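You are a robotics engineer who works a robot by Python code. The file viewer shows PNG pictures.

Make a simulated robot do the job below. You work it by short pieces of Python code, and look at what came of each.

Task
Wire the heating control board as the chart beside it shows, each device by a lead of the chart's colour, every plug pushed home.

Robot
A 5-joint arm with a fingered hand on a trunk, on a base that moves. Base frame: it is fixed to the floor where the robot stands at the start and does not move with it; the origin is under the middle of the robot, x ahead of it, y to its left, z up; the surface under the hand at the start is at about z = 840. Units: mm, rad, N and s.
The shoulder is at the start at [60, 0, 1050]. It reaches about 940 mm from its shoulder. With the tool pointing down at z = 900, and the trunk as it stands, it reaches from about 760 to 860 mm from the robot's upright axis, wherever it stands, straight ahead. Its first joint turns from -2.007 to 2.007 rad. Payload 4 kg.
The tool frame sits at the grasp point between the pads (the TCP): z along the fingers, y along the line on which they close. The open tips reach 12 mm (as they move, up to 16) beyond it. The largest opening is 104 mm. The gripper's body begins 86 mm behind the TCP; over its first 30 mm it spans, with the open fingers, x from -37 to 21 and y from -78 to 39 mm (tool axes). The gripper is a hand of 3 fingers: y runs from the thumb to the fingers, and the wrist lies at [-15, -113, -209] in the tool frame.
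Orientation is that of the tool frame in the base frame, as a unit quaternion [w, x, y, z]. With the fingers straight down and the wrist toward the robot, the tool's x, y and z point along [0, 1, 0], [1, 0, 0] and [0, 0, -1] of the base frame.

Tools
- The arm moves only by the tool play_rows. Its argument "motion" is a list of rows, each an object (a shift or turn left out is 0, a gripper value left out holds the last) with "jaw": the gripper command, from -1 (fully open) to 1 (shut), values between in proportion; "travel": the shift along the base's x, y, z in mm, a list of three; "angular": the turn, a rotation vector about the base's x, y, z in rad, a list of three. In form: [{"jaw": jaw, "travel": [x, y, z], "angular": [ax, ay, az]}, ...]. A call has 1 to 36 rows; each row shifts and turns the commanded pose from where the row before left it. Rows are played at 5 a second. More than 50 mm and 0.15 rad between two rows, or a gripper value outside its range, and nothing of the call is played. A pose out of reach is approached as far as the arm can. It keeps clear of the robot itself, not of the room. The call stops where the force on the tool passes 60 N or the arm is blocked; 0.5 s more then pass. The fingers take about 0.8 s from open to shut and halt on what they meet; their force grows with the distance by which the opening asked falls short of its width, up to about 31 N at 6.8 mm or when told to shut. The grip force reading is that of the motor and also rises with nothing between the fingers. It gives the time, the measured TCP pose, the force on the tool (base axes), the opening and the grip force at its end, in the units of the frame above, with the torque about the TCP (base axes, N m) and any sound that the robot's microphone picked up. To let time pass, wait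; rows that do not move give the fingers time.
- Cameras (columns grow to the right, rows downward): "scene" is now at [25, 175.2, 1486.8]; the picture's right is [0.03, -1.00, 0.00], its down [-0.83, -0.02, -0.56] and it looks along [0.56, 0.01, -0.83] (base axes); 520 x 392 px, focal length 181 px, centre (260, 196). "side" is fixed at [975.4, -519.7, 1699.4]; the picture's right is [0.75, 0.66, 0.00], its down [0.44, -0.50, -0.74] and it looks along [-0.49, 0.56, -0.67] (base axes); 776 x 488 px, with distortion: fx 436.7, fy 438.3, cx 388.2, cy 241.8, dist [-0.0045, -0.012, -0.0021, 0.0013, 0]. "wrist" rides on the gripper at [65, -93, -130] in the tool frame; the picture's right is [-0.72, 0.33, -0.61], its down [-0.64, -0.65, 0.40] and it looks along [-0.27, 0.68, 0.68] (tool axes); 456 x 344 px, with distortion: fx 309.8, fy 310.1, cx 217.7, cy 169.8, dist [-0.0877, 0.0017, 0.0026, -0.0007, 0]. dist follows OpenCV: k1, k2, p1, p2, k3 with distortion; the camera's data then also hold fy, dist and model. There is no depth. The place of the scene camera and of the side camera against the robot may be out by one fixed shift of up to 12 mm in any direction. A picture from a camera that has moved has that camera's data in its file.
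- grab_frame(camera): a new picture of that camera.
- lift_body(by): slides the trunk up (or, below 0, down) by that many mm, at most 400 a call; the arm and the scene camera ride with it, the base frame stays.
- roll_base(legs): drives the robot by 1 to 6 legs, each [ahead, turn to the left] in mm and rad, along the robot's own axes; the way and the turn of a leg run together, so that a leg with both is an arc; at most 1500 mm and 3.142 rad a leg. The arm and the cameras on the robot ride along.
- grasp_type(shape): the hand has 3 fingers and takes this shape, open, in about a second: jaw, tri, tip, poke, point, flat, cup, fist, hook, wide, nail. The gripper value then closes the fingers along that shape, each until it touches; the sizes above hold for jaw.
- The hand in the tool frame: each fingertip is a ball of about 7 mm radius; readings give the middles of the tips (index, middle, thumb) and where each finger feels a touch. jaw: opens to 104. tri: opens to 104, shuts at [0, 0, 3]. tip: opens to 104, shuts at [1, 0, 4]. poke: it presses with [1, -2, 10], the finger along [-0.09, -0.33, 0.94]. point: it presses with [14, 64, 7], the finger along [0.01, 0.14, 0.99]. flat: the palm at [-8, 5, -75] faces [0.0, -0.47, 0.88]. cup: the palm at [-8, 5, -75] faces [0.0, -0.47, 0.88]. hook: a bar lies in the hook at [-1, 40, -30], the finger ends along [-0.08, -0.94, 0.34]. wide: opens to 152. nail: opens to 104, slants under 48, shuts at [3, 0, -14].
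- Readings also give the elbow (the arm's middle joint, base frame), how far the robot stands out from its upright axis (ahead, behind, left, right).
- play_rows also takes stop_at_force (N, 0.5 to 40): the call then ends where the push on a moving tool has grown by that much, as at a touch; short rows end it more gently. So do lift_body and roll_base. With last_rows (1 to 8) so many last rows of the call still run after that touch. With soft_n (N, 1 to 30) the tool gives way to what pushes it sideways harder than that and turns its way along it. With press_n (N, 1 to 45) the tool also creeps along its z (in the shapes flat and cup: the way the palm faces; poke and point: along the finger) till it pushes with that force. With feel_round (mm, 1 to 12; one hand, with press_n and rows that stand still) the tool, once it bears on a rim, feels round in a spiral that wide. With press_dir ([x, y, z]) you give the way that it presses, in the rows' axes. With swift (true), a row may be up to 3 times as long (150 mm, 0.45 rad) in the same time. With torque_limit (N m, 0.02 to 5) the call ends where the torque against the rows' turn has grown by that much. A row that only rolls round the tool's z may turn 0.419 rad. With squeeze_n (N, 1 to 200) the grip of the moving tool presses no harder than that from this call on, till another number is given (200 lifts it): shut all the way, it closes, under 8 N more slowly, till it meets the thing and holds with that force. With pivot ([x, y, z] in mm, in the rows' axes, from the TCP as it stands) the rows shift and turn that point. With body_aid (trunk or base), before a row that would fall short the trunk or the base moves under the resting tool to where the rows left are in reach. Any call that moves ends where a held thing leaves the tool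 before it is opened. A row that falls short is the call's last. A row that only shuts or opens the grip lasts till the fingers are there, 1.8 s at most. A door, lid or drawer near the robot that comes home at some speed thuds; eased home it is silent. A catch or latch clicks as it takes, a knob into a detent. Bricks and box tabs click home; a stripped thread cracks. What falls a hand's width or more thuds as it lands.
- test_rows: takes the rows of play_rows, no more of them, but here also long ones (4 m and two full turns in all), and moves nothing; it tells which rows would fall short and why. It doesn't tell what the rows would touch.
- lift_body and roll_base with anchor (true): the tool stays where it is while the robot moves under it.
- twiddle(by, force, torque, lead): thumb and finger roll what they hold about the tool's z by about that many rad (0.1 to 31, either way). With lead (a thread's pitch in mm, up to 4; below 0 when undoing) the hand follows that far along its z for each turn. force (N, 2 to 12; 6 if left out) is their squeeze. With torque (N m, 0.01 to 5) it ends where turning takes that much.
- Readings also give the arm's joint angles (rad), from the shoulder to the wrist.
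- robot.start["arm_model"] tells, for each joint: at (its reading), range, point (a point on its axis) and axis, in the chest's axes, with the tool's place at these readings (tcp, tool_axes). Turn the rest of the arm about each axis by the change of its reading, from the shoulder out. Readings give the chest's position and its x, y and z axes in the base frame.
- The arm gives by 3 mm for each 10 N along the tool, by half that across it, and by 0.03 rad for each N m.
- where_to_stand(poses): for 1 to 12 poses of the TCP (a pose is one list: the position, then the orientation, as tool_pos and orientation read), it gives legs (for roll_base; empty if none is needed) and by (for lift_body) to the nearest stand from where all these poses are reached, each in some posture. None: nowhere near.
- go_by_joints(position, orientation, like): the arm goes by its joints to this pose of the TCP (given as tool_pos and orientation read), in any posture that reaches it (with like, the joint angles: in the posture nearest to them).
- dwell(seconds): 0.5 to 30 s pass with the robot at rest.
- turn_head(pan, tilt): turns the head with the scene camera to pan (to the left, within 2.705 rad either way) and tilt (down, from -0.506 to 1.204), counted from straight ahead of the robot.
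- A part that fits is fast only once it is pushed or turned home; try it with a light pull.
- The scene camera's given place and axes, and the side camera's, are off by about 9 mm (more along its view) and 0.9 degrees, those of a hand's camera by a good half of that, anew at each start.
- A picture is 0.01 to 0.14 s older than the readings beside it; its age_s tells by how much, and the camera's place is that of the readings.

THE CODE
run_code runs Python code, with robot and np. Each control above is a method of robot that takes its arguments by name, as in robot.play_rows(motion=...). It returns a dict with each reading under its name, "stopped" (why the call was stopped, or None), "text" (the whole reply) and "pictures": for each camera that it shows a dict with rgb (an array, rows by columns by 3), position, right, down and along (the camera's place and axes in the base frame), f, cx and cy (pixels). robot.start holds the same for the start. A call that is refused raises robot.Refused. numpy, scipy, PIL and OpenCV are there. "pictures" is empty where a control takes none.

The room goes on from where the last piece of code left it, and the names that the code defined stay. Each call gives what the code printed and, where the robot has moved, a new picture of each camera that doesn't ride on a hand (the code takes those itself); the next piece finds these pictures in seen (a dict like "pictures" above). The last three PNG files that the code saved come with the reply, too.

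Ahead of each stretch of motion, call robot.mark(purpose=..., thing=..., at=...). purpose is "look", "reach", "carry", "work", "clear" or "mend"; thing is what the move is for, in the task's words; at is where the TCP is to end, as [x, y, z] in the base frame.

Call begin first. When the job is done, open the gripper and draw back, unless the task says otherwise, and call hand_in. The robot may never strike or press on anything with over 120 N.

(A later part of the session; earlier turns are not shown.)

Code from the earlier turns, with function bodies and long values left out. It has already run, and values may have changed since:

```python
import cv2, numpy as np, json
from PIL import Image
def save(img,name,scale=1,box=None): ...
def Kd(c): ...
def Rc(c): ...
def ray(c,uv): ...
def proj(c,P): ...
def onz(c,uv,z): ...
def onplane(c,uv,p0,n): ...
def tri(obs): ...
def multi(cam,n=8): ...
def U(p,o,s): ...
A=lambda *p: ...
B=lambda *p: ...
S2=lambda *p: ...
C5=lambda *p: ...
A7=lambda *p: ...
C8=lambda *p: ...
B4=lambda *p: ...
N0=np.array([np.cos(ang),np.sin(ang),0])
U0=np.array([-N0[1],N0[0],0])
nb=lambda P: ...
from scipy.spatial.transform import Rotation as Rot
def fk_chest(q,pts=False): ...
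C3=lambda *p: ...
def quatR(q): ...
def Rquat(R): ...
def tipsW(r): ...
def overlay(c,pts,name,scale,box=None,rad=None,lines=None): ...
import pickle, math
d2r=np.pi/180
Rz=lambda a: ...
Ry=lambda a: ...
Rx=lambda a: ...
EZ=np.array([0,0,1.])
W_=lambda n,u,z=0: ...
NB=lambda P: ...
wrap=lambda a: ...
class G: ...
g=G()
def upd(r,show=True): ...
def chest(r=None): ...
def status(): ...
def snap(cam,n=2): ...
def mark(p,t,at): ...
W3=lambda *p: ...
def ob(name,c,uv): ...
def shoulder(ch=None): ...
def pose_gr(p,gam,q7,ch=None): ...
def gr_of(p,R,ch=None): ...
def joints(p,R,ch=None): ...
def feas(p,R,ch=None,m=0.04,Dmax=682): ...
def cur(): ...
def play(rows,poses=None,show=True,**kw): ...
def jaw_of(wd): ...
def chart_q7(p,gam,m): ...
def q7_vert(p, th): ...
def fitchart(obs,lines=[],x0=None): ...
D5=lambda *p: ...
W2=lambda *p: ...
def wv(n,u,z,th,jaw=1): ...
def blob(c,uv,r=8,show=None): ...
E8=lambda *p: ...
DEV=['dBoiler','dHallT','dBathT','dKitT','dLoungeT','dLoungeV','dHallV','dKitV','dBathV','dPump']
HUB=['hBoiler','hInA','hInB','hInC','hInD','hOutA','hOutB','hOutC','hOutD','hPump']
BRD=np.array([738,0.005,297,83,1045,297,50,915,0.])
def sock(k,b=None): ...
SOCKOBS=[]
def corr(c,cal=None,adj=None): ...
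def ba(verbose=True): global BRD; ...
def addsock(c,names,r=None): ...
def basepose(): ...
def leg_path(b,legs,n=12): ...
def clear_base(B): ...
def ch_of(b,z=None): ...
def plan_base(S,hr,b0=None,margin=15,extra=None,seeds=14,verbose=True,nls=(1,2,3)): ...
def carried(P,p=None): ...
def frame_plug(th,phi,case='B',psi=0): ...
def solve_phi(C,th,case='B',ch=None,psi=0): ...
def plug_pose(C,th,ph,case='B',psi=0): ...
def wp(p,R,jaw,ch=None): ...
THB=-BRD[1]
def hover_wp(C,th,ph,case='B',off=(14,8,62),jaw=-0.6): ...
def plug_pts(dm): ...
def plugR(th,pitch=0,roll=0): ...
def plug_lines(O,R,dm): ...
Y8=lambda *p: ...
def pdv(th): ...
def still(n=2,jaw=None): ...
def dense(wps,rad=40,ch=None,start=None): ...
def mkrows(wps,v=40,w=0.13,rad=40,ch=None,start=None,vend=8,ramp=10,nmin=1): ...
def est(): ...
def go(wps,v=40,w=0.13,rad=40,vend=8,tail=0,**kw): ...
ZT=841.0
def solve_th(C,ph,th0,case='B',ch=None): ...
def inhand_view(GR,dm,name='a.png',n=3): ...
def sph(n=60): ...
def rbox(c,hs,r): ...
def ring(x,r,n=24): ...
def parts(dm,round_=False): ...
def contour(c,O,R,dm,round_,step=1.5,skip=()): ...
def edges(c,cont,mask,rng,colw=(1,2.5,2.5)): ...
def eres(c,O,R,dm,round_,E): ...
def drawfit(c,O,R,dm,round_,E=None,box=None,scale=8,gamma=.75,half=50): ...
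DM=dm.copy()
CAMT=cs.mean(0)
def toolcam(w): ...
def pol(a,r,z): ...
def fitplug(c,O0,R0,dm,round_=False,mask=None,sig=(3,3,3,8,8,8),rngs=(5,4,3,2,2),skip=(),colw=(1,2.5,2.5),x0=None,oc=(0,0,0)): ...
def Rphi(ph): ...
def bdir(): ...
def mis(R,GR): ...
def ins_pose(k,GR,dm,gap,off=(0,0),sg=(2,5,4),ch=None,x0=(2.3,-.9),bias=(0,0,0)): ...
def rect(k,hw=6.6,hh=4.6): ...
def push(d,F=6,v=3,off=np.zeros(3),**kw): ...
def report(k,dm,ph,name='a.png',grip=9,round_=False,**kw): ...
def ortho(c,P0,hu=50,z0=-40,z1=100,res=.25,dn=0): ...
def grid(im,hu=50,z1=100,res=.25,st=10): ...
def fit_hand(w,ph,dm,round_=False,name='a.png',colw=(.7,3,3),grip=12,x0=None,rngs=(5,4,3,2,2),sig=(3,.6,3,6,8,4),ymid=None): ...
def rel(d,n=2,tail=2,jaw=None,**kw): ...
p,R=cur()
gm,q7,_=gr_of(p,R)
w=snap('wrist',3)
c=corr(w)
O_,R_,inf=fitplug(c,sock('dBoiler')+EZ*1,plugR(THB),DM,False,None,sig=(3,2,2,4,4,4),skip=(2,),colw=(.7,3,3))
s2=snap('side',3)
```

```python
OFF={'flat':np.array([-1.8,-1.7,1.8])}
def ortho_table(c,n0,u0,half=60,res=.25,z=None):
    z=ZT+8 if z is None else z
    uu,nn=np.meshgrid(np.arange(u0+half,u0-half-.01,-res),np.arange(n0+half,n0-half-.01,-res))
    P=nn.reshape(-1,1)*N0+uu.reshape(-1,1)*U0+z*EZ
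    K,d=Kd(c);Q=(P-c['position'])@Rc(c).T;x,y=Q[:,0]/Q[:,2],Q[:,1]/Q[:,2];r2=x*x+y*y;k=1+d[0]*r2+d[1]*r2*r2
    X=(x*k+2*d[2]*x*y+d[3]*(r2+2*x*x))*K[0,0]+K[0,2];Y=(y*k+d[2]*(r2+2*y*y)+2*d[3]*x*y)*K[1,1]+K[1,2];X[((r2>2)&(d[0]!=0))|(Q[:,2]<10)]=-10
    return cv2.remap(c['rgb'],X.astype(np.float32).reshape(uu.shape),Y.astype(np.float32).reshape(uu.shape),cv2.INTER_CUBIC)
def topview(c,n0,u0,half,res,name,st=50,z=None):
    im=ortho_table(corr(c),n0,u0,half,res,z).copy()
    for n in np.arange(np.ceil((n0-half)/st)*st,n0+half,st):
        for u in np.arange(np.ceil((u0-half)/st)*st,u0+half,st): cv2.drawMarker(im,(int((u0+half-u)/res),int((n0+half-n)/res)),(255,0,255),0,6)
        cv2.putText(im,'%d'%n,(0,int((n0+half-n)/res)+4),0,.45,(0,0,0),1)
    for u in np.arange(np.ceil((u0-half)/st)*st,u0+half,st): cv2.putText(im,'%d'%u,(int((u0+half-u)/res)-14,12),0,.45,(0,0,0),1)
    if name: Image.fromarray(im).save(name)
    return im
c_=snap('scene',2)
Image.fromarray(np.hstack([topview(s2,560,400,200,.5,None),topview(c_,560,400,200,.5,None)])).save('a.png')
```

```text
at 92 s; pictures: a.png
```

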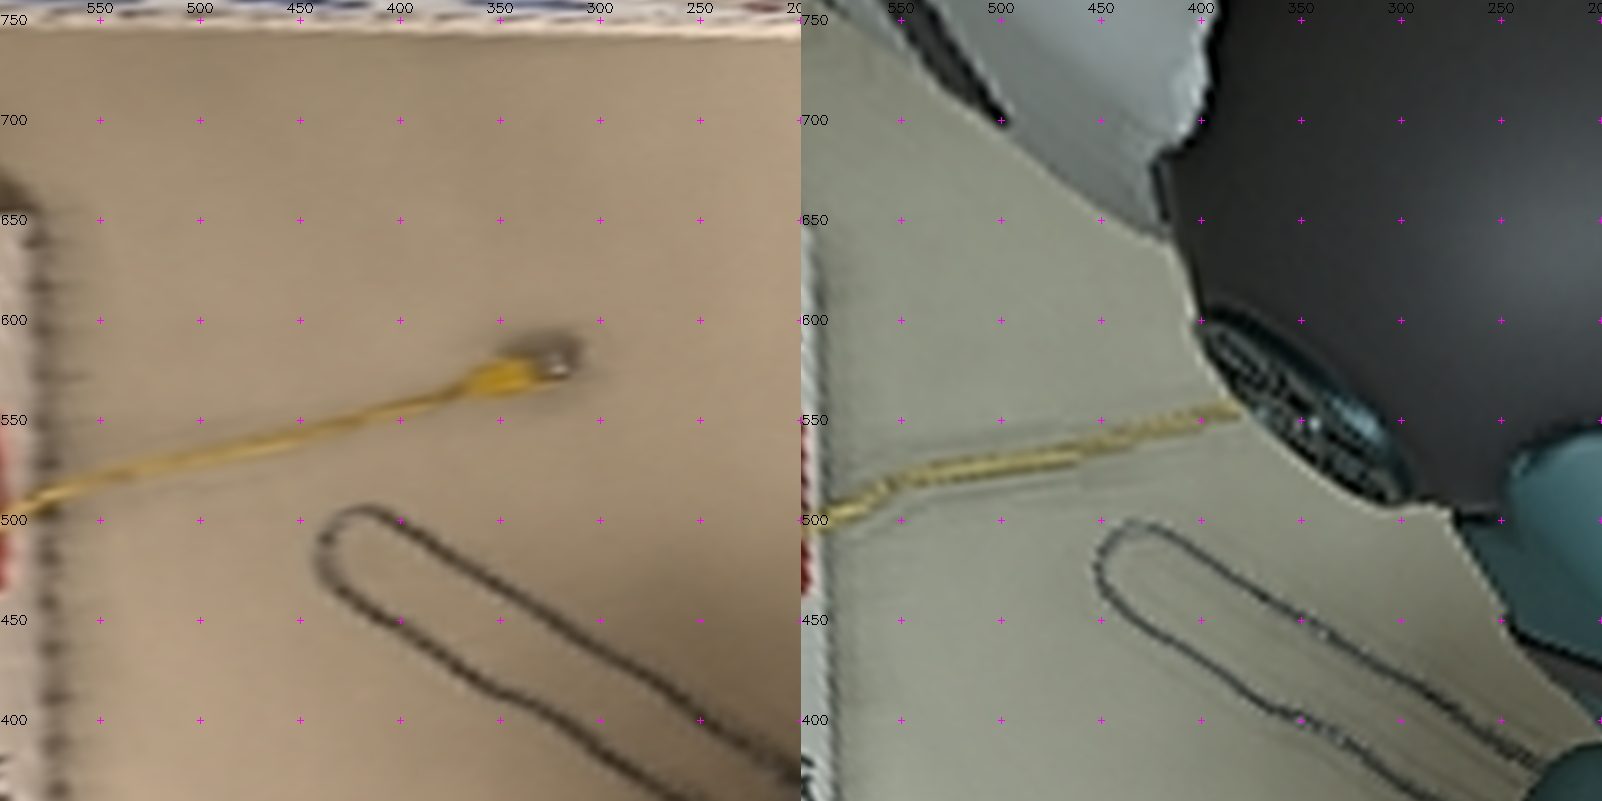

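```python
def fit_table(w,C,th,dm,round_=False,name='a.png',colw=(.7,3,3),rngs=(9,7,5,3,2),sig=(6,6,1,8,2,12),mask=None,roll=0,hz=None):
    c=corr(w);O0=C+pdv(th)*dm[0]/2;O0[2]=ZT+(dm[2]/2 if hz is None else hz)
    O,R,inf=fitplug(c,O0,plugR(th,0,roll),dm,round_,mask,sig=sig,colw=colw,rngs=rngs,oc=(-dm[0]/2,0,0))
    t=math.atan2(R[:,0]@U0,R[:,0]@N0);print('plug front',NB(O).round(1),'th %.1f'%(t/d2r),'x',inf['x'].round(1),'rms %.2f n %d'%(inf['rms'],inf['n']))
    if name: Image.fromarray(drawfit(c,O,R,dm,round_,inf['E'])).save(name)
    return O,t,R
CT=np.array([0.5,-1,3.3])
C=W_(570,348,ZT+9);th=-75*d2r;ph=solve_phi(C,th)[0];print(ph/d2r)
mark('reach','yellow lead',C)
hv=hover_wp(C,th,ph);print(NB(hv[0]),hv[1:])
p,R=est();gm,q7,_=gr_of(p,R)
go([(W_(640,480,1060),(gm+hv[1])/2,(q7+hv[2])/2,-0.6),(hv[0]+W_(10,15,40),)+hv[1:],hv],rad=60)
w=snap('wrist',3);O,th2,R_=fit_table(w,C,th,DM);save(w['rgb'],'b.png',3)
```

```text
-16.44973748752025
[571.624 314.894 908.521] (2.443299673230372, 0.4561066049473675, -0.6)
t 95.8 stop: None | tcp nuz [570.9 313.7 909.3] F nuz [-0.4 -0.4 -0.3] w 81.4 gf 0.0 | base [ 176.1   87.9 1129.3] -18.4 q [-0.881  0.342  2.52  -0.417  0.45 ]
   >> joints allow a turn about the tool's z of: [0.0, 0.0]
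   err nuz [-0.7 -1.2  0.8] rot [-0.28 -0.1   0.42]
plug front [573.6 334.  847.6] th -73.6 x [ 0.7 -0.5  0.2 -4.5 -0.3  1.4] rms 0.14 n 108
at 96 s; pictures: scene, side, a.png, b.png
```

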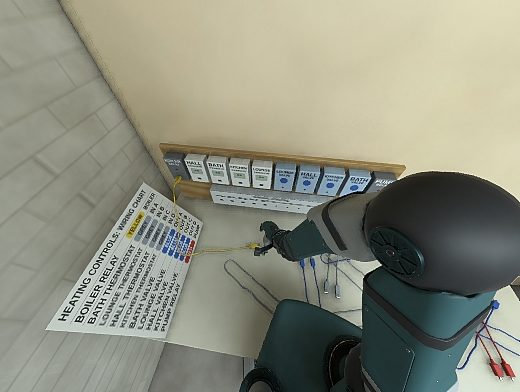

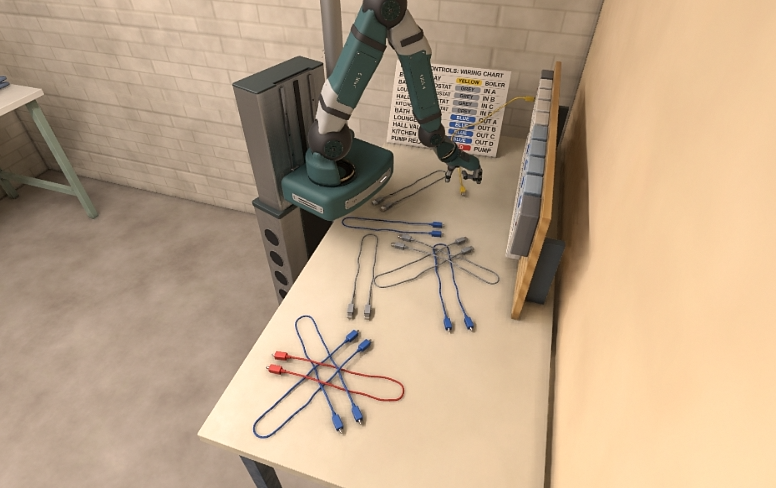

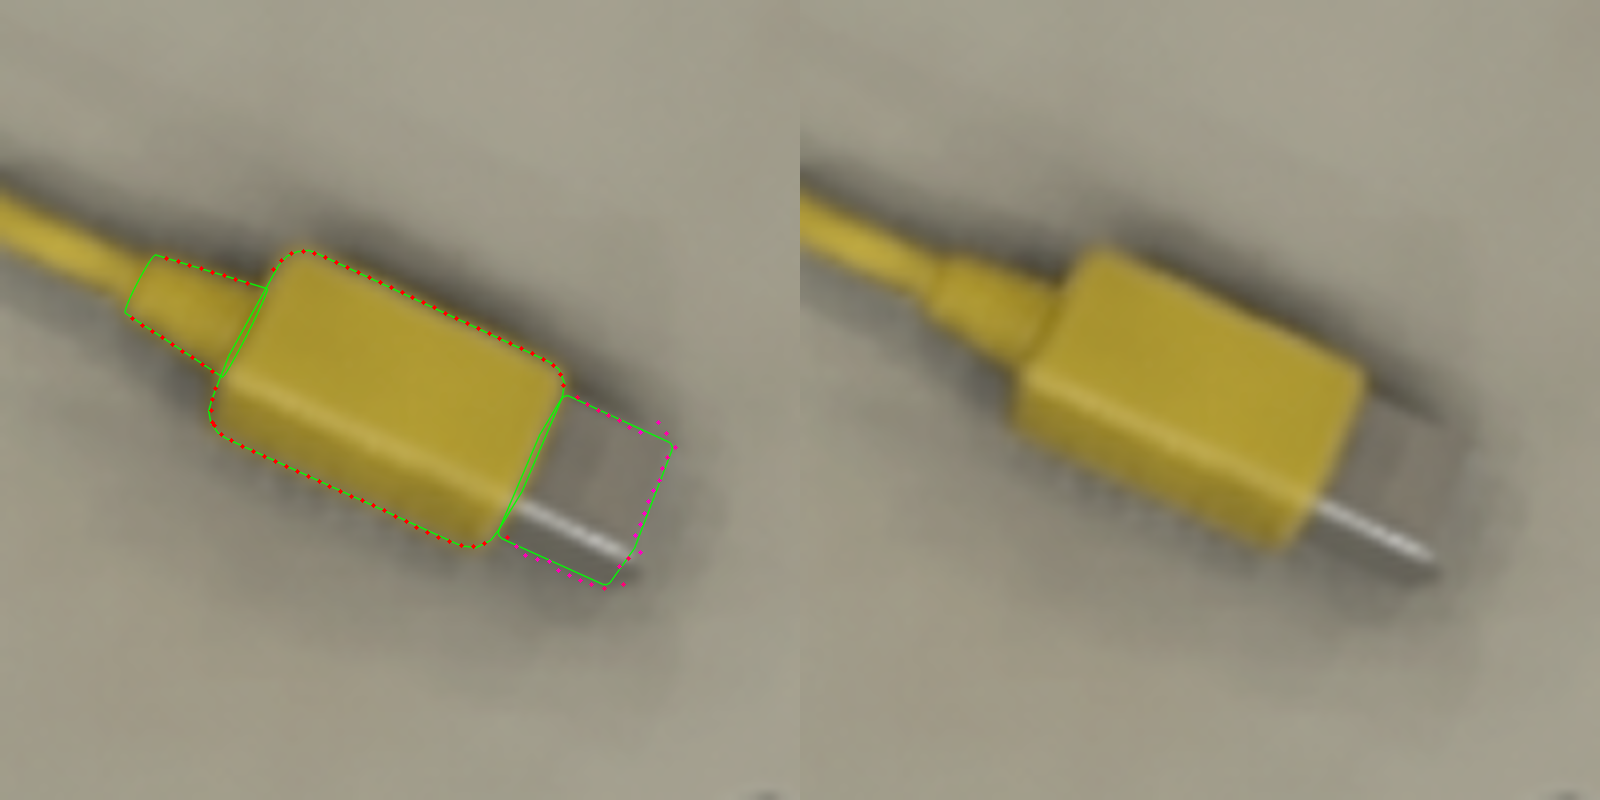

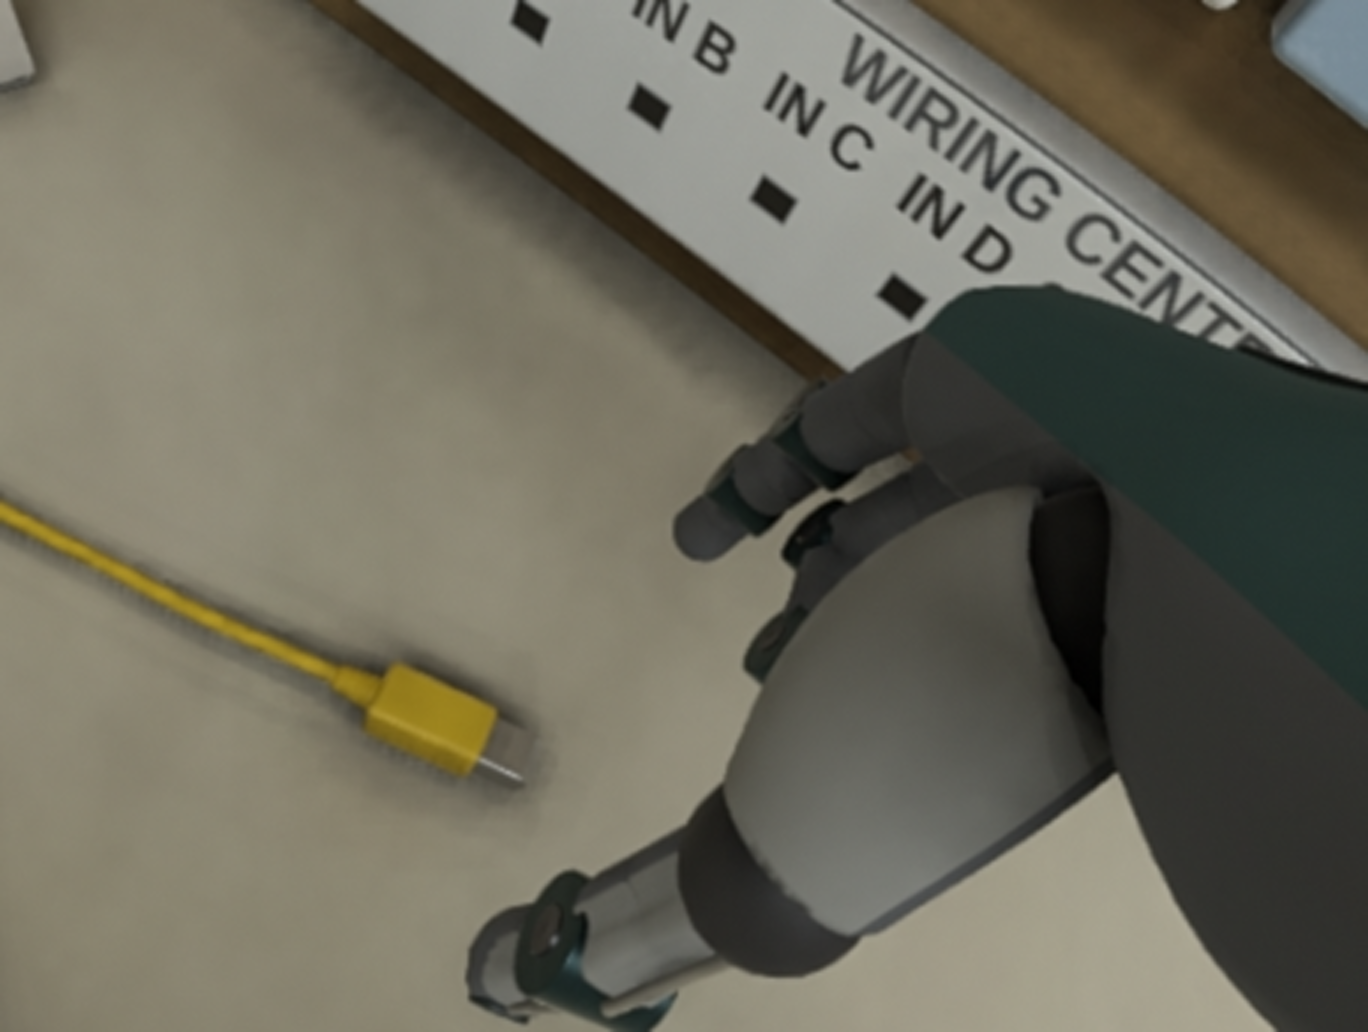

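```python
addsock(w,['hInA','hInB','hInC','hInD'])
SOCKOBS.append(('dBoiler',O_+bdir()*1.0,np.array([1.5,1.2,1.2])))
oldS={k:sock(k) for k in('dBoiler','hBoiler')}
PTS=ba();THB=-BRD[1]
for k in oldS: print(k,NB(sock(k)-oldS[k]))
def descend(O,th,grip=14,zc=8.8,jaw=0.42,case='B'):
    C=O-grip*pdv(th);C[2]=ZT+zc;ph=min(solve_phi(C,th,case),key=abs);p,R=plug_pose(C,th,ph,case)
    go([wp(p+EZ*26,R,jaw),wp(p,R,jaw)],v=22,rad=12,vend=2)
    return C,ph
def pivot(C,th,ph,C2,ph2,n=6,case='B',w=0.11):
    wps=[];t_=th
    for s in np.linspace(0,1,n+1)[1:]:
        Cs=C+(C2-C)*s;p_=ph+(ph2-ph)*s;t_=solve_th(Cs,p_,t_,case);wps.append(wp(*plug_pose(Cs,t_,p_,case),1))
    go(wps,v=22,w=w,vend=5);return t_
O,th2,R_=fit_table(w,C,th,DM,name=None)
C,ph=descend(O,th2);print(ph/d2r,g.r.get('touch'))
play([{'jaw':1}],squeeze_n=3)
phT=solve_phi(sock('hBoiler')-N0*14+EZ*2,THB)[0];print(phT/d2r)
mark('carry','yellow lead',sock('hBoiler')-N0*35)
t2=pivot(C,th2,ph,W_(625,430,ZT+8.5),phT+2*d2r)
w=snap('wrist',1);GR=fit_hand(w,phT,DM,grip=14)
```

```text
hInA [-0.3 -1.6]; hInB [-0.2 -1.7]; hInC [-0.1 -1.6]; hInD [ 0.2 -1.6]; 
{'scene': array([-1.579, -0.493, -0.502,  0.327, -1.691,  1.522]), 'side': array([ 1.982, -2.477, -0.069,  5.976, -6.879, -1.43 ]), 'wrist': array([ 0.19 ,  0.329,  0.727,  0.997,  1.284, -4.822])} 0.4186943360825551
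BRD [ 738.768    0.01   297.166   84.009 1044.413  297.305   50.012  914.441   -0.095] sig [0.729 0.002 0.626 0.152 0.799 0.654 0.111 0.992 0.557] wsig [0.533 0.676 0.78  2.337 2.06  1.749]
dBoiler [-0.334 -0.833  1.   ]
hBoiler [-0.657 -0.494  1.474]
plug front [573.5 333.8 847.7] th -73.7 x [ 0.8 -0.6  0.2 -4.8 -0.3  1.3] rms 0.14 n 108
t 97.3 stop: None | tcp nuz [570.9 346.  852.9] F nuz [ 0.3 -0.6 -0.6] w 27.7 gf 0.1 | base [ 176.    87.9 1129.3] -18.4 q [-0.946  0.564  2.419 -0.529  0.433]
   >> joints allow a turn about the tool's z of: [0.0, 0.0]
   err nuz [-0.  -0.2  0. ] rot [-0.07  0.39 -0.09]
-15.340273596119559 None
t 98.8 stop: None | tcp nuz [571.7 347.1 853.8] F nuz [0.4 0.2 0.3] w 6.9 gf 2.8 | base [ 176.    87.9 1129.4] -18.4 q [-0.946  0.562  2.421 -0.527  0.433]
   >> mean force: [0.35, -0.03, 0.0] | touch: [[1.0, 7.2, 5.3], -, [0.5, -8.2, 3.2]] | joints allow a turn about the tool's z of: [0.0, 0.0]
48.090390161105546
t 103.0 stop: None | tcp nuz [622.6 430.8 852.1] F nuz [-0.7  0.6  1.4] w 8.1 gf 3.0 | base [ 176.1   87.9 1129.3] -18.4 q [-1.121  0.773  2.251 -0.913 -1.101]
   >> touch: [[1.3, 5.9, 3.9], -, [1.2, -8.9, 2.8]] | joints allow a turn about the tool's z of: [0.0, 0.0]
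   err nuz [-0.2 -0.2  0.1] rot [0.05 0.26 0.11]
pinch in plug [-13.    0.2   2.1] phi 49.6 yaw 0.6 roll 1.5 rms 0.29 n 43 tip(tool) [-13.5  -1.2  23. ] ys [-1.5 -1.2 -1.5]
at 103 s; pictures: scene, side, a.png
```

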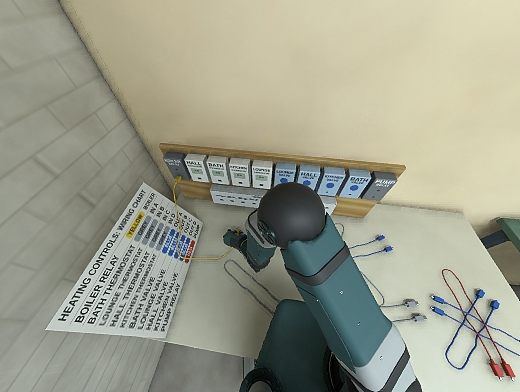

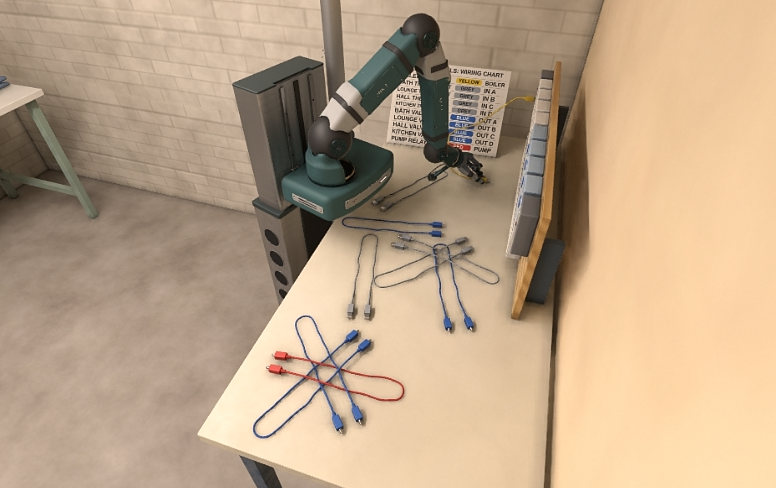

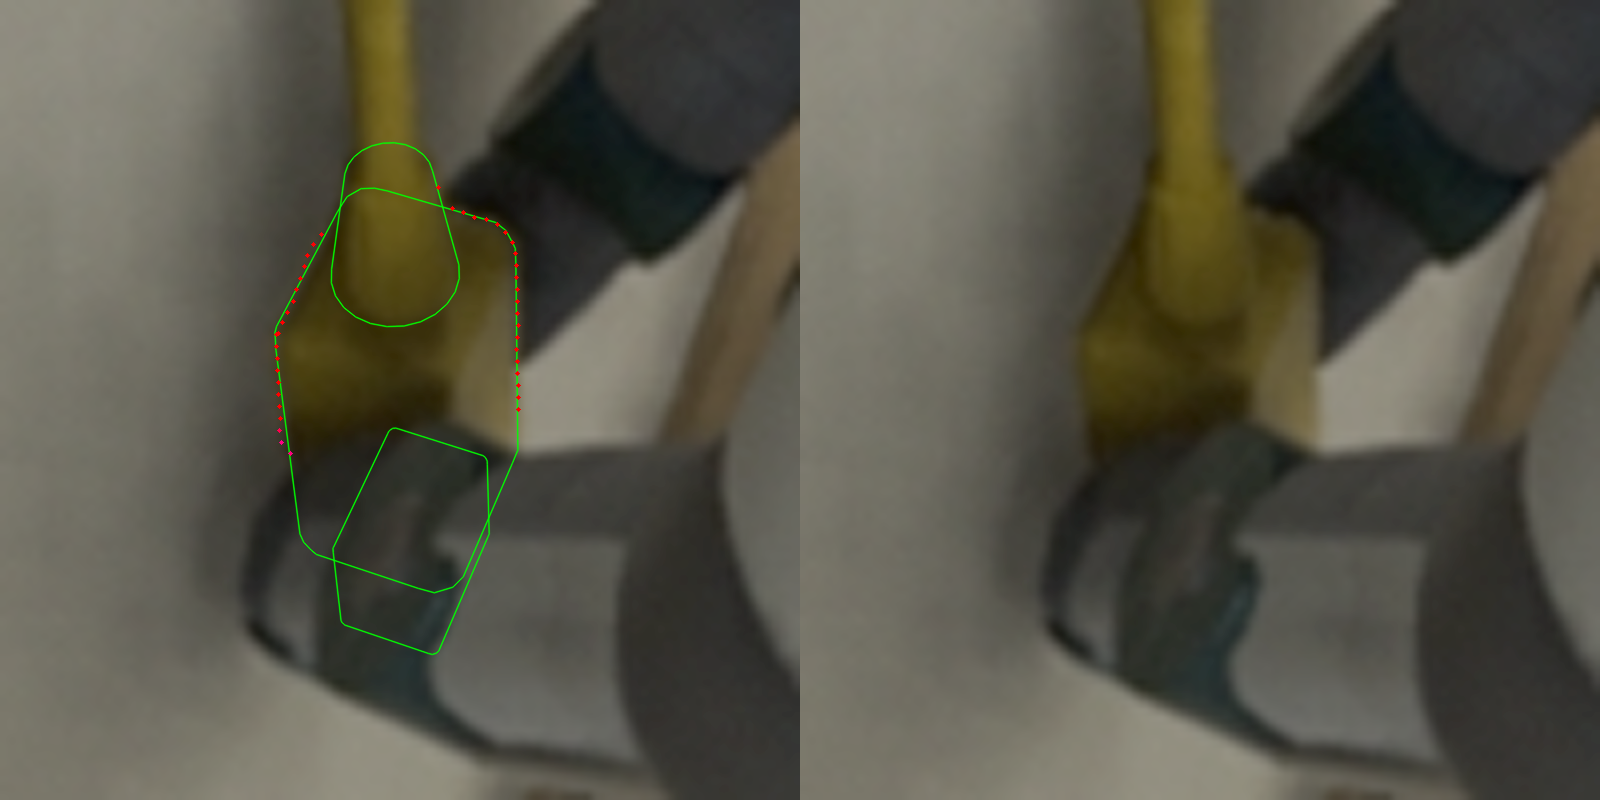

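```python
play(still(2,1),squeeze_n=200,show=False)
def carry_to(k,GR,dm,via=(),gap=12,off=(-0.4,0.4),lift=30,back=40,v=30,x0=None,sg=(2,5,4),side=0):
    p,R=est();gm,q7,_=gr_of(p,R)
    pi_,Ri=ins_pose(k,GR,dm,gap,off,x0=x0 or (gm,q7),sg=sg);print('planned mis',mis(Ri,GR).round(1))
    e=wp(pi_,Ri,1)
    go(([(p+EZ*lift,gm,q7,1)] if lift else [])+list(via)+[(pi_-bdir()*back+U0*side,)+e[1:],e],v=v,rad=[20]+[60]*len(via)+[25],vend=3)
def tiperr(k,GR,dm):
    p,R=cur();return NB(p+R@(GR[0]+GR[1][:,0]*dm[3])-sock(k))
def look_ins(k,dm,ph,grip=13,round_=False,**kw):
    w=snap('wrist',1);GR=fit_hand(w,ph,dm,round_,grip=grip,**kw);p,R=cur();c=corr(w)
    print('tip-socket nuz',tiperr(k,GR,dm).round(1),'mis',mis(R,GR).round(1),'cam-tcp',NB(w['position']-p-R@CAMT[:3]).round(1),'cmd-tcp',None if g.cmd is None else NB(g.cmd[0]-p).round(1))
    im=overlay(c,None,None,2,lines=[rect(j) if j in DEV[:5]+HUB[:5] else rect(j,3.2,3.2) for j in DEV+HUB if 0<(sock(j)-c['position'])@c['along']/np.linalg.norm(sock(j)-c['position'])-.65])
    o=grid(ortho(c,sock(k),hu=100,z0=-60,z1=112),100,112)
    Image.fromarray(np.hstack([im,o[:688]])).save('b.png')
    return GR,w
carry_to('hBoiler',GR,DM,v=24)
GR,w=look_ins('hBoiler',DM,46*d2r)
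```

```text
planned mis [ 0.3 -1.8  2.3]
t 106.2 stop: None | tcp nuz [703.  521.1 919.4] F nuz [ 0.4  0.4 -0.8] w 6.6 gf 30.7 | base [ 176.1   88.1 1129.3] -18.4 q [-1.127  0.73   1.866 -0.445 -1.087]
   >> touch: [[0.7, 6.9, 4.4], -, [1.6, -7.8, 3.0]] | joints allow a turn about the tool's z of: [0.0, 0.0]
   err nuz [ 0.1 -1.8 -0.9] rot [-0.1   0.01 -0.  ]
pinch in plug [-12.    0.1   1.6] phi 48.4 yaw 0.8 roll 0.9 rms 0.24 n 46 tip(tool) [-13.6  -0.6  21.6] ys [-1.  -1.2 -0.4]
tip-socket nuz [-12.8  -1.5   0.5] mis [-0.4 -0.6  2.5] cam-tcp [0.7 0.  1. ] cmd-tcp [-0.1  1.8  0.9]
at 106 s; pictures: scene, side, a.png, b.png
```

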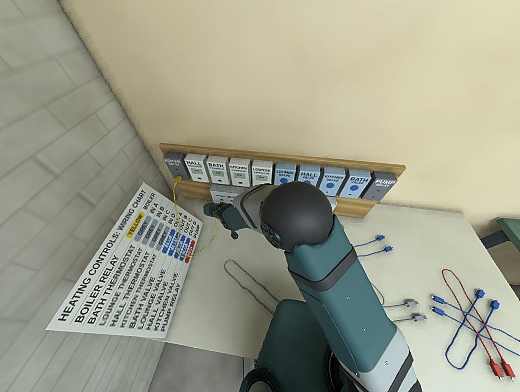

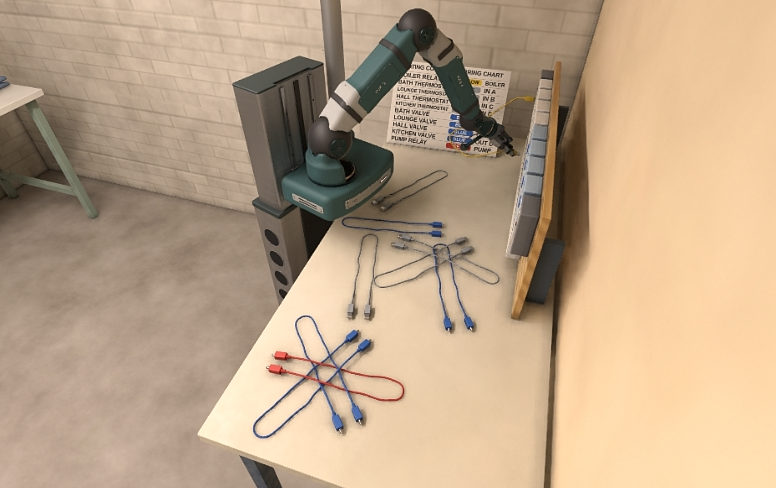

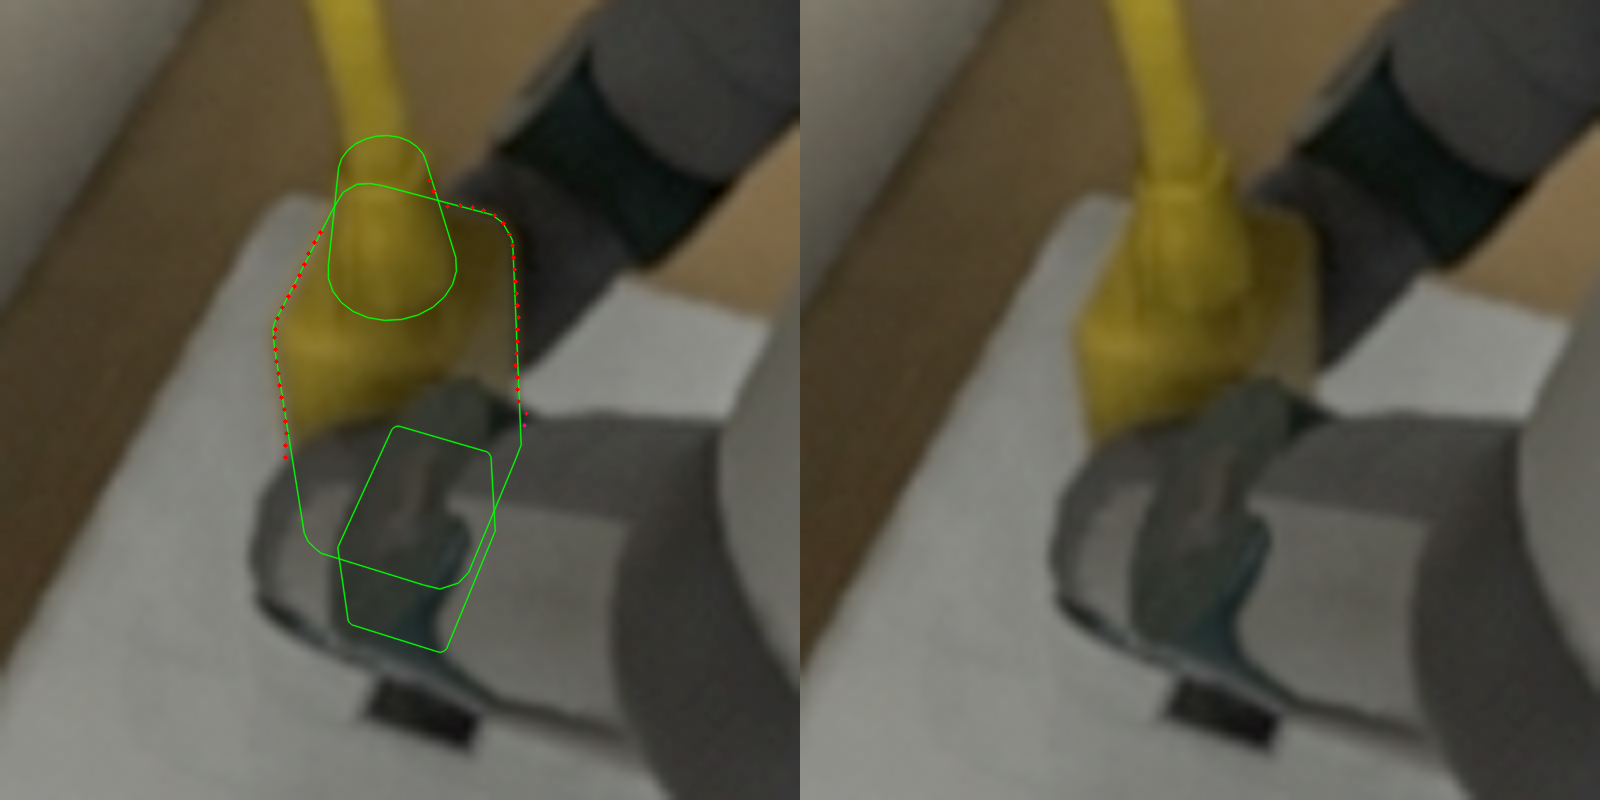

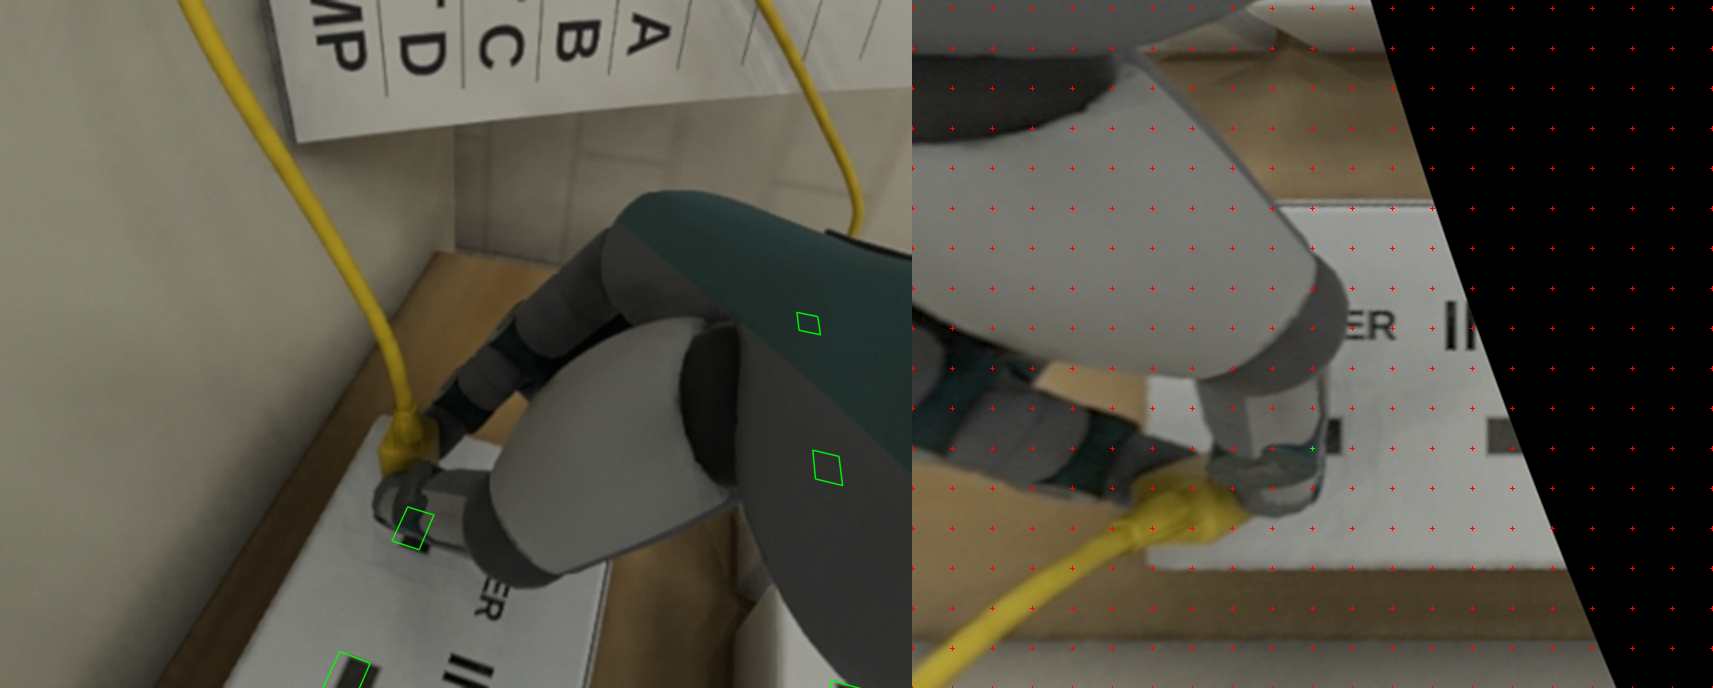

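```python
def approach(du,dz,gap,F=7,extra=17):
    p,R=cur();gm,q7,_=gr_of(p,R);g.cmd=None;o=U0*du+EZ*dz
    return go([(p+o+bdir()*max(0,gap-6),gm,q7,1),(p+o+bdir()*(gap+extra),gm,q7,1)],v=4,vend=3,rad=2,stop_at_force=F)
mark('work','yellow lead',cur()[0]+bdir()*24)
approach(0.75,1.4,12)
GR=report('hBoiler',DM,48*d2r,grip=12)
```

```text
t 108.4 stop: stopped in row 8: the force on the tool changed by as much as was asked; the commanded pose now lies on the row's line, as far along as the tool got | tcp nuz [720.4 523.1 918.7] F nuz [-1.7  1.   1.2] w 6.5 gf 30.4 | base [ 176.    88.2 1129.3] -18.4 q [-1.11   0.756  1.808 -0.408 -1.089]
   >> touch: [[0.7, 8.2, 3.4], -, [0.2, -6.8, 3.6]] | joints allow a turn about the tool's z of: [0.0, 0.0] | stopped in row 8: the force on the tool changed by as much as was asked; the commanded pose now lies on the row's line, as far along as the tool got
   err nuz [-11.5   1.6  -2.1] rot [-0.06  0.03  0.84]
pinch in plug [-11.9   0.2   1.7] phi 48.6 yaw 0.7 roll 2.4 rms 0.26 n 46 tip(tool) [-13.3  -0.3  21.6] ys [-1.  -1.2  0.7]
tip-socket nuz [ 4.4  0.4 -0.4] mis [ 1.  -0.9  1.4] tips [1.5, 9.4, 3.9] [1.3, -11.3, 1.9]
at 108 s; pictures: scene, side, a.png
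```

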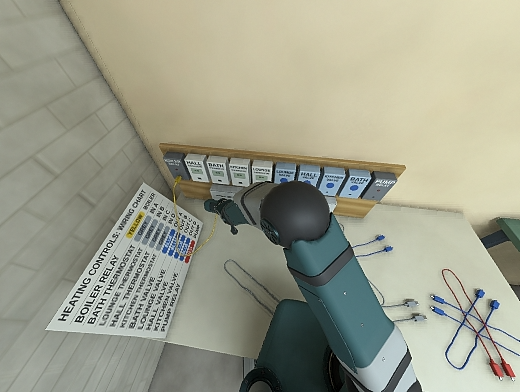

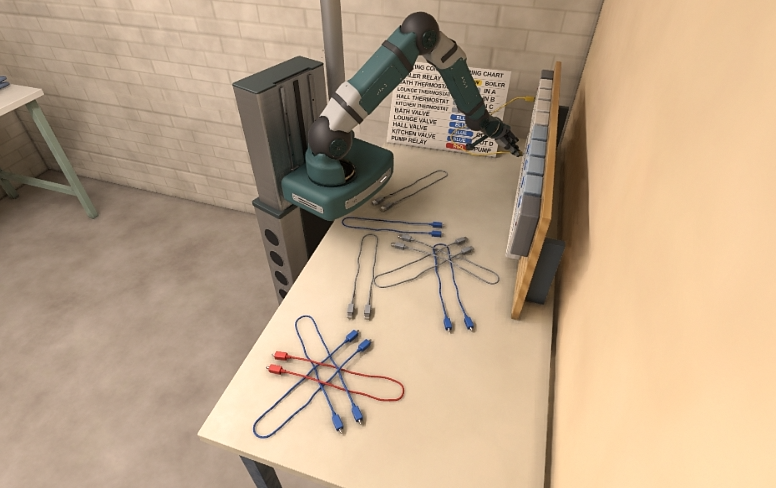

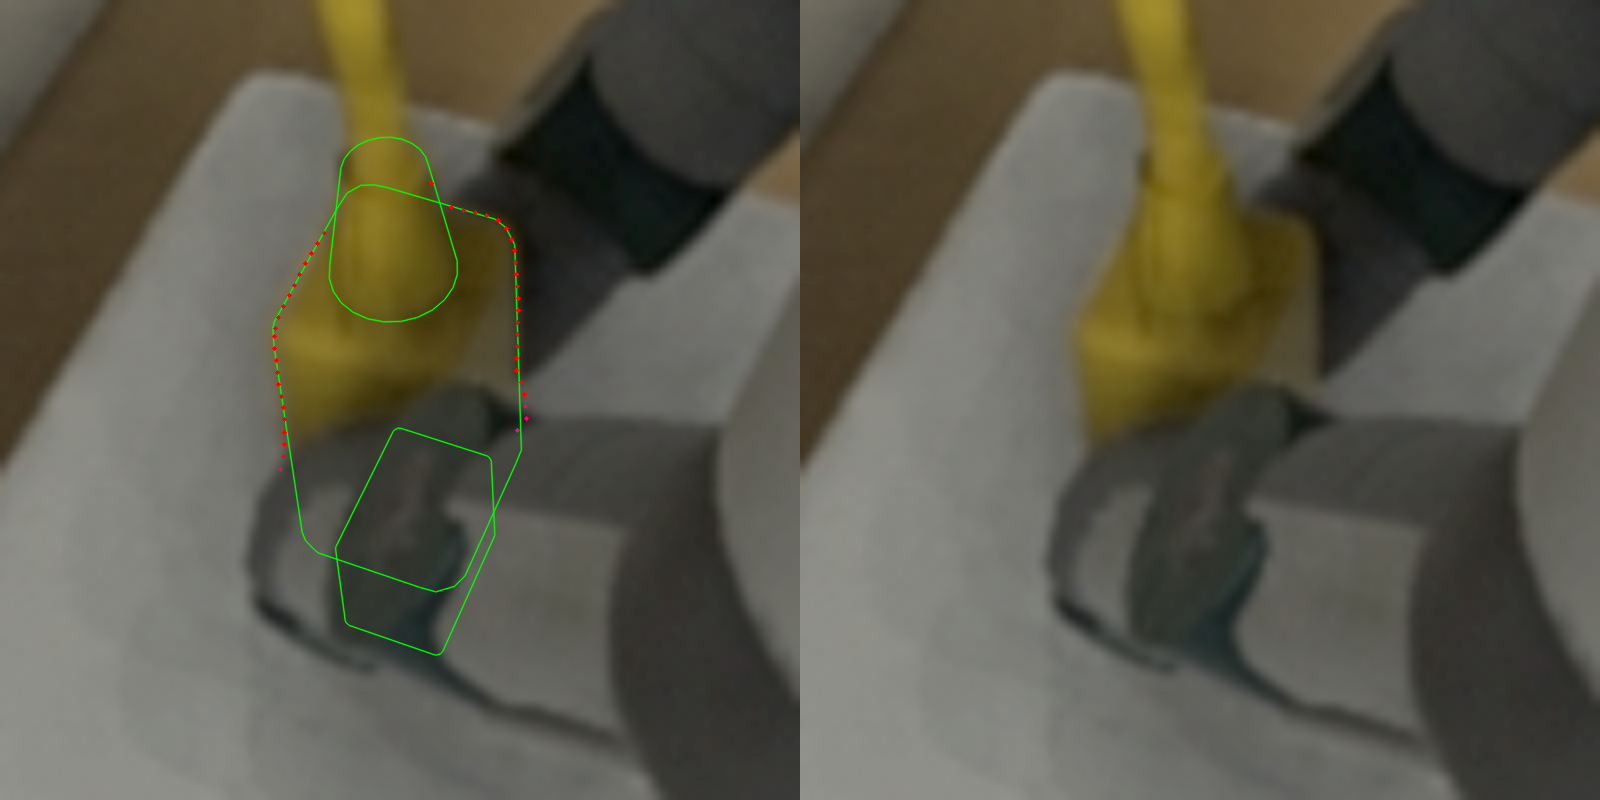

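```python
push(20,18,v=3)
GR=report('hBoiler',DM,48*d2r,grip=12)
```

```text
t 110.3 stop: stopped in row 7: the force on the tool changed by as much as was asked; the commanded pose now lies on the row's line, as far along as the tool got | tcp nuz [726.2 523.2 920.6] F nuz [-7.2  1.3 -0.1] w 6.6 gf 30.6 | base [ 176.5   88.2 1129.3] -18.5 q [-1.103  0.761  1.787 -0.389 -1.082]
   >> touch: [[0.7, 6.9, 3.1], -, [2.5, -8.6, 3.0]] | joints allow a turn about the tool's z of: [0.0, 0.0] | heard: snap | stopped in row 7: the force on the tool changed by as much as was asked; the commanded pose now lies on the row's line, as far along as the tool got
   err nuz [-14.2   0.4   1.9] rot [0.02 0.59 0.65]
pinch in plug [-11.    0.2   1.8] phi 47.7 yaw 0.9 roll 2.5 rms 0.20 n 47 tip(tool) [-12.9  -0.8  20.8] ys [-0.9 -1.2 -0.8]
tip-socket nuz [ 9.3 -0.2  1.5] mis [ 1.2 -0.5  1.1] tips [1.5, 9.4, 3.9] [2.2, -11.2, 2.7]
at 110 s; pictures: scene, side, a.png
```

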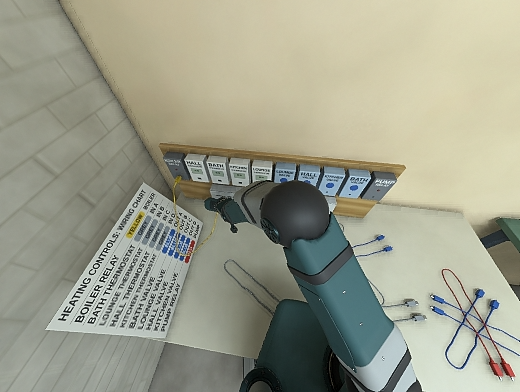

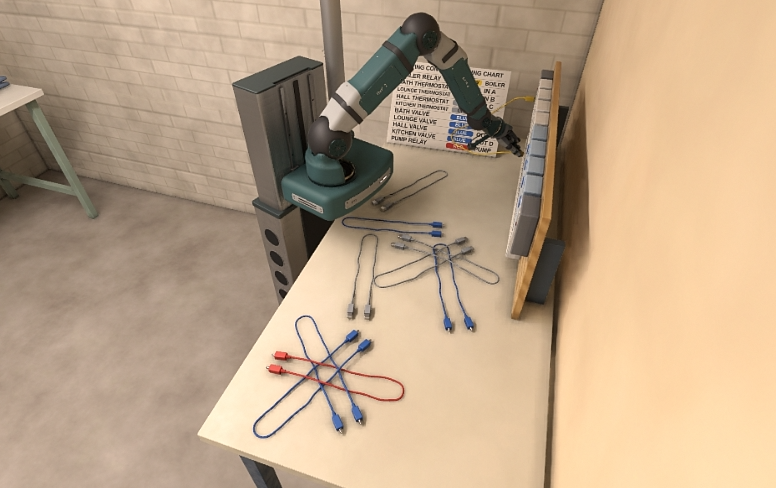

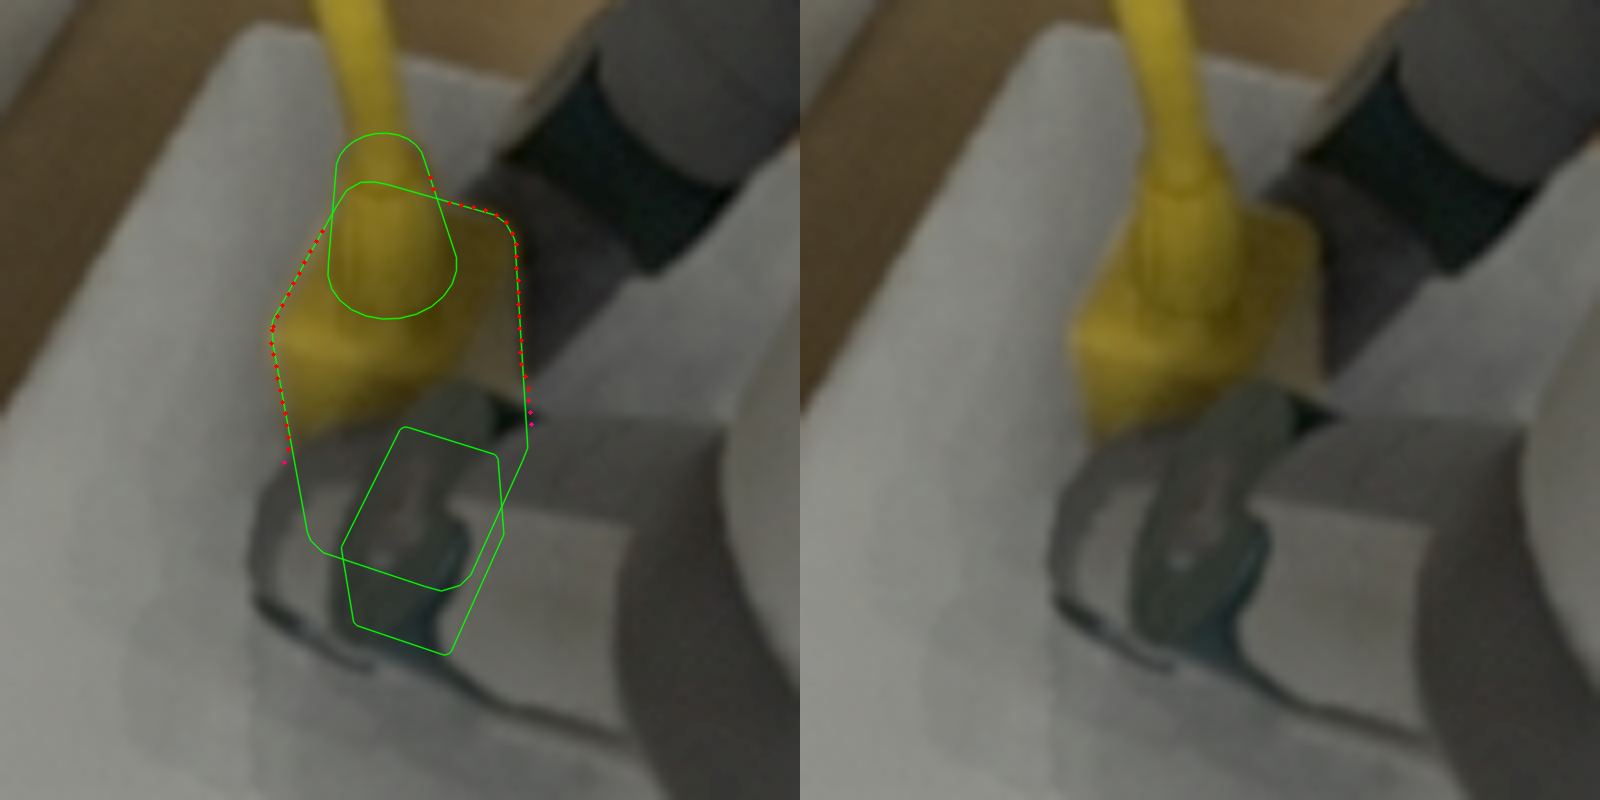

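```python
print([(l['time_s'],l.get('heard')) for l in g.log if 'heard' in l['text']])
rel(-bdir()*6.5,3,2)
GR=report('hBoiler',DM,48*d2r,grip=12,name=None)
def release(k,jaw=0.45,up=(-22,-25,42),jaw2=-0.6):
    play([{'jaw':jaw}],show=False)
    p,R=cur();gm,q7,_=gr_of(p,R);g.cmd=None
    go([(p+W_(-8,0,22),gm,q7,jaw),(p+W_(*up),gm,q7,jaw2)],v=25,rad=15)
def seated(k,dm,round_=False,name='a.png',colw=(.7,3,3),roll=0):
    w=snap('wrist',3);c=corr(w)
    O_,R_,inf=fitplug(c,sock(k)-bdir()*1,plugR(THB,0,roll),dm,round_,None,sig=(3,2,2,4,4,4),skip=(2,),colw=colw);print('seated offset',inf['x'].round(1),'rms %.2f'%inf['rms'])
    Image.fromarray(drawfit(c,O_,R_,dm,round_,inf['E'])).save(name);return w,O_,R_
mark('clear','yellow lead',cur()[0]+W_(-22,-25,42))
release('hBoiler')
w,O_,R_=seated('hBoiler',DM);save(w['rgb'],'b.png',3)
s2=snap('side',4);save(s2['rgb'],'c.png',14,(480,85,550,170))
```

```text
[(110.3, 'snap')]
t 111.4 stop: None | tcp nuz [725.1 523.7 919.8] F nuz [ 6.3 -1.4 -0.6] w 6.0 gf 31.1 | base [ 179.6   87.1 1130.2] -18.4 q [-1.107  0.759  1.796 -0.398 -1.082]
   >> mean force: [6.18, 1.99, -0.08] | touch: [[1.0, 6.8, 3.2], -, [0.6, -7.5, 2.3]] | joints allow a turn about the tool's z of: [0.0, 0.0]
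   mean F nuz [ 6.45 -0.72 -0.08]
pinch in plug [-12.4   0.2   1.5] phi 48.3 yaw 1.0 roll 0.9 rms 0.21 n 45 tip(tool) [-13.9  -0.6  21.8] ys [-1.  -1.2 -0.4]
tip-socket nuz [9.6 0.6 0.8] mis [-0.4 -1.   1.4] tips [1.5, 9.4, 3.9] [1.7, -11.4, 3.0]
t 115.1 stop: None | tcp nuz [700.8 498.4 961.5] F nuz [-0.8  1.4  1.2] w 84.6 gf 0.1 | base [ 177.8   88.  1129.8] -18.4 q [-1.107  0.599  1.941 -0.38  -1.084]
   >> joints allow a turn about the tool's z of: [0.0, 0.0]
   err nuz [-2.1 -0.7 -0.6] rot [-0.06 -0.11  0.39]
seated offset [ 1.6  0.4  1.1 -1.1  1.1 -0.3] rms 0.09
at 115 s; pictures: scene, side, a.png, b.png, c.png
```

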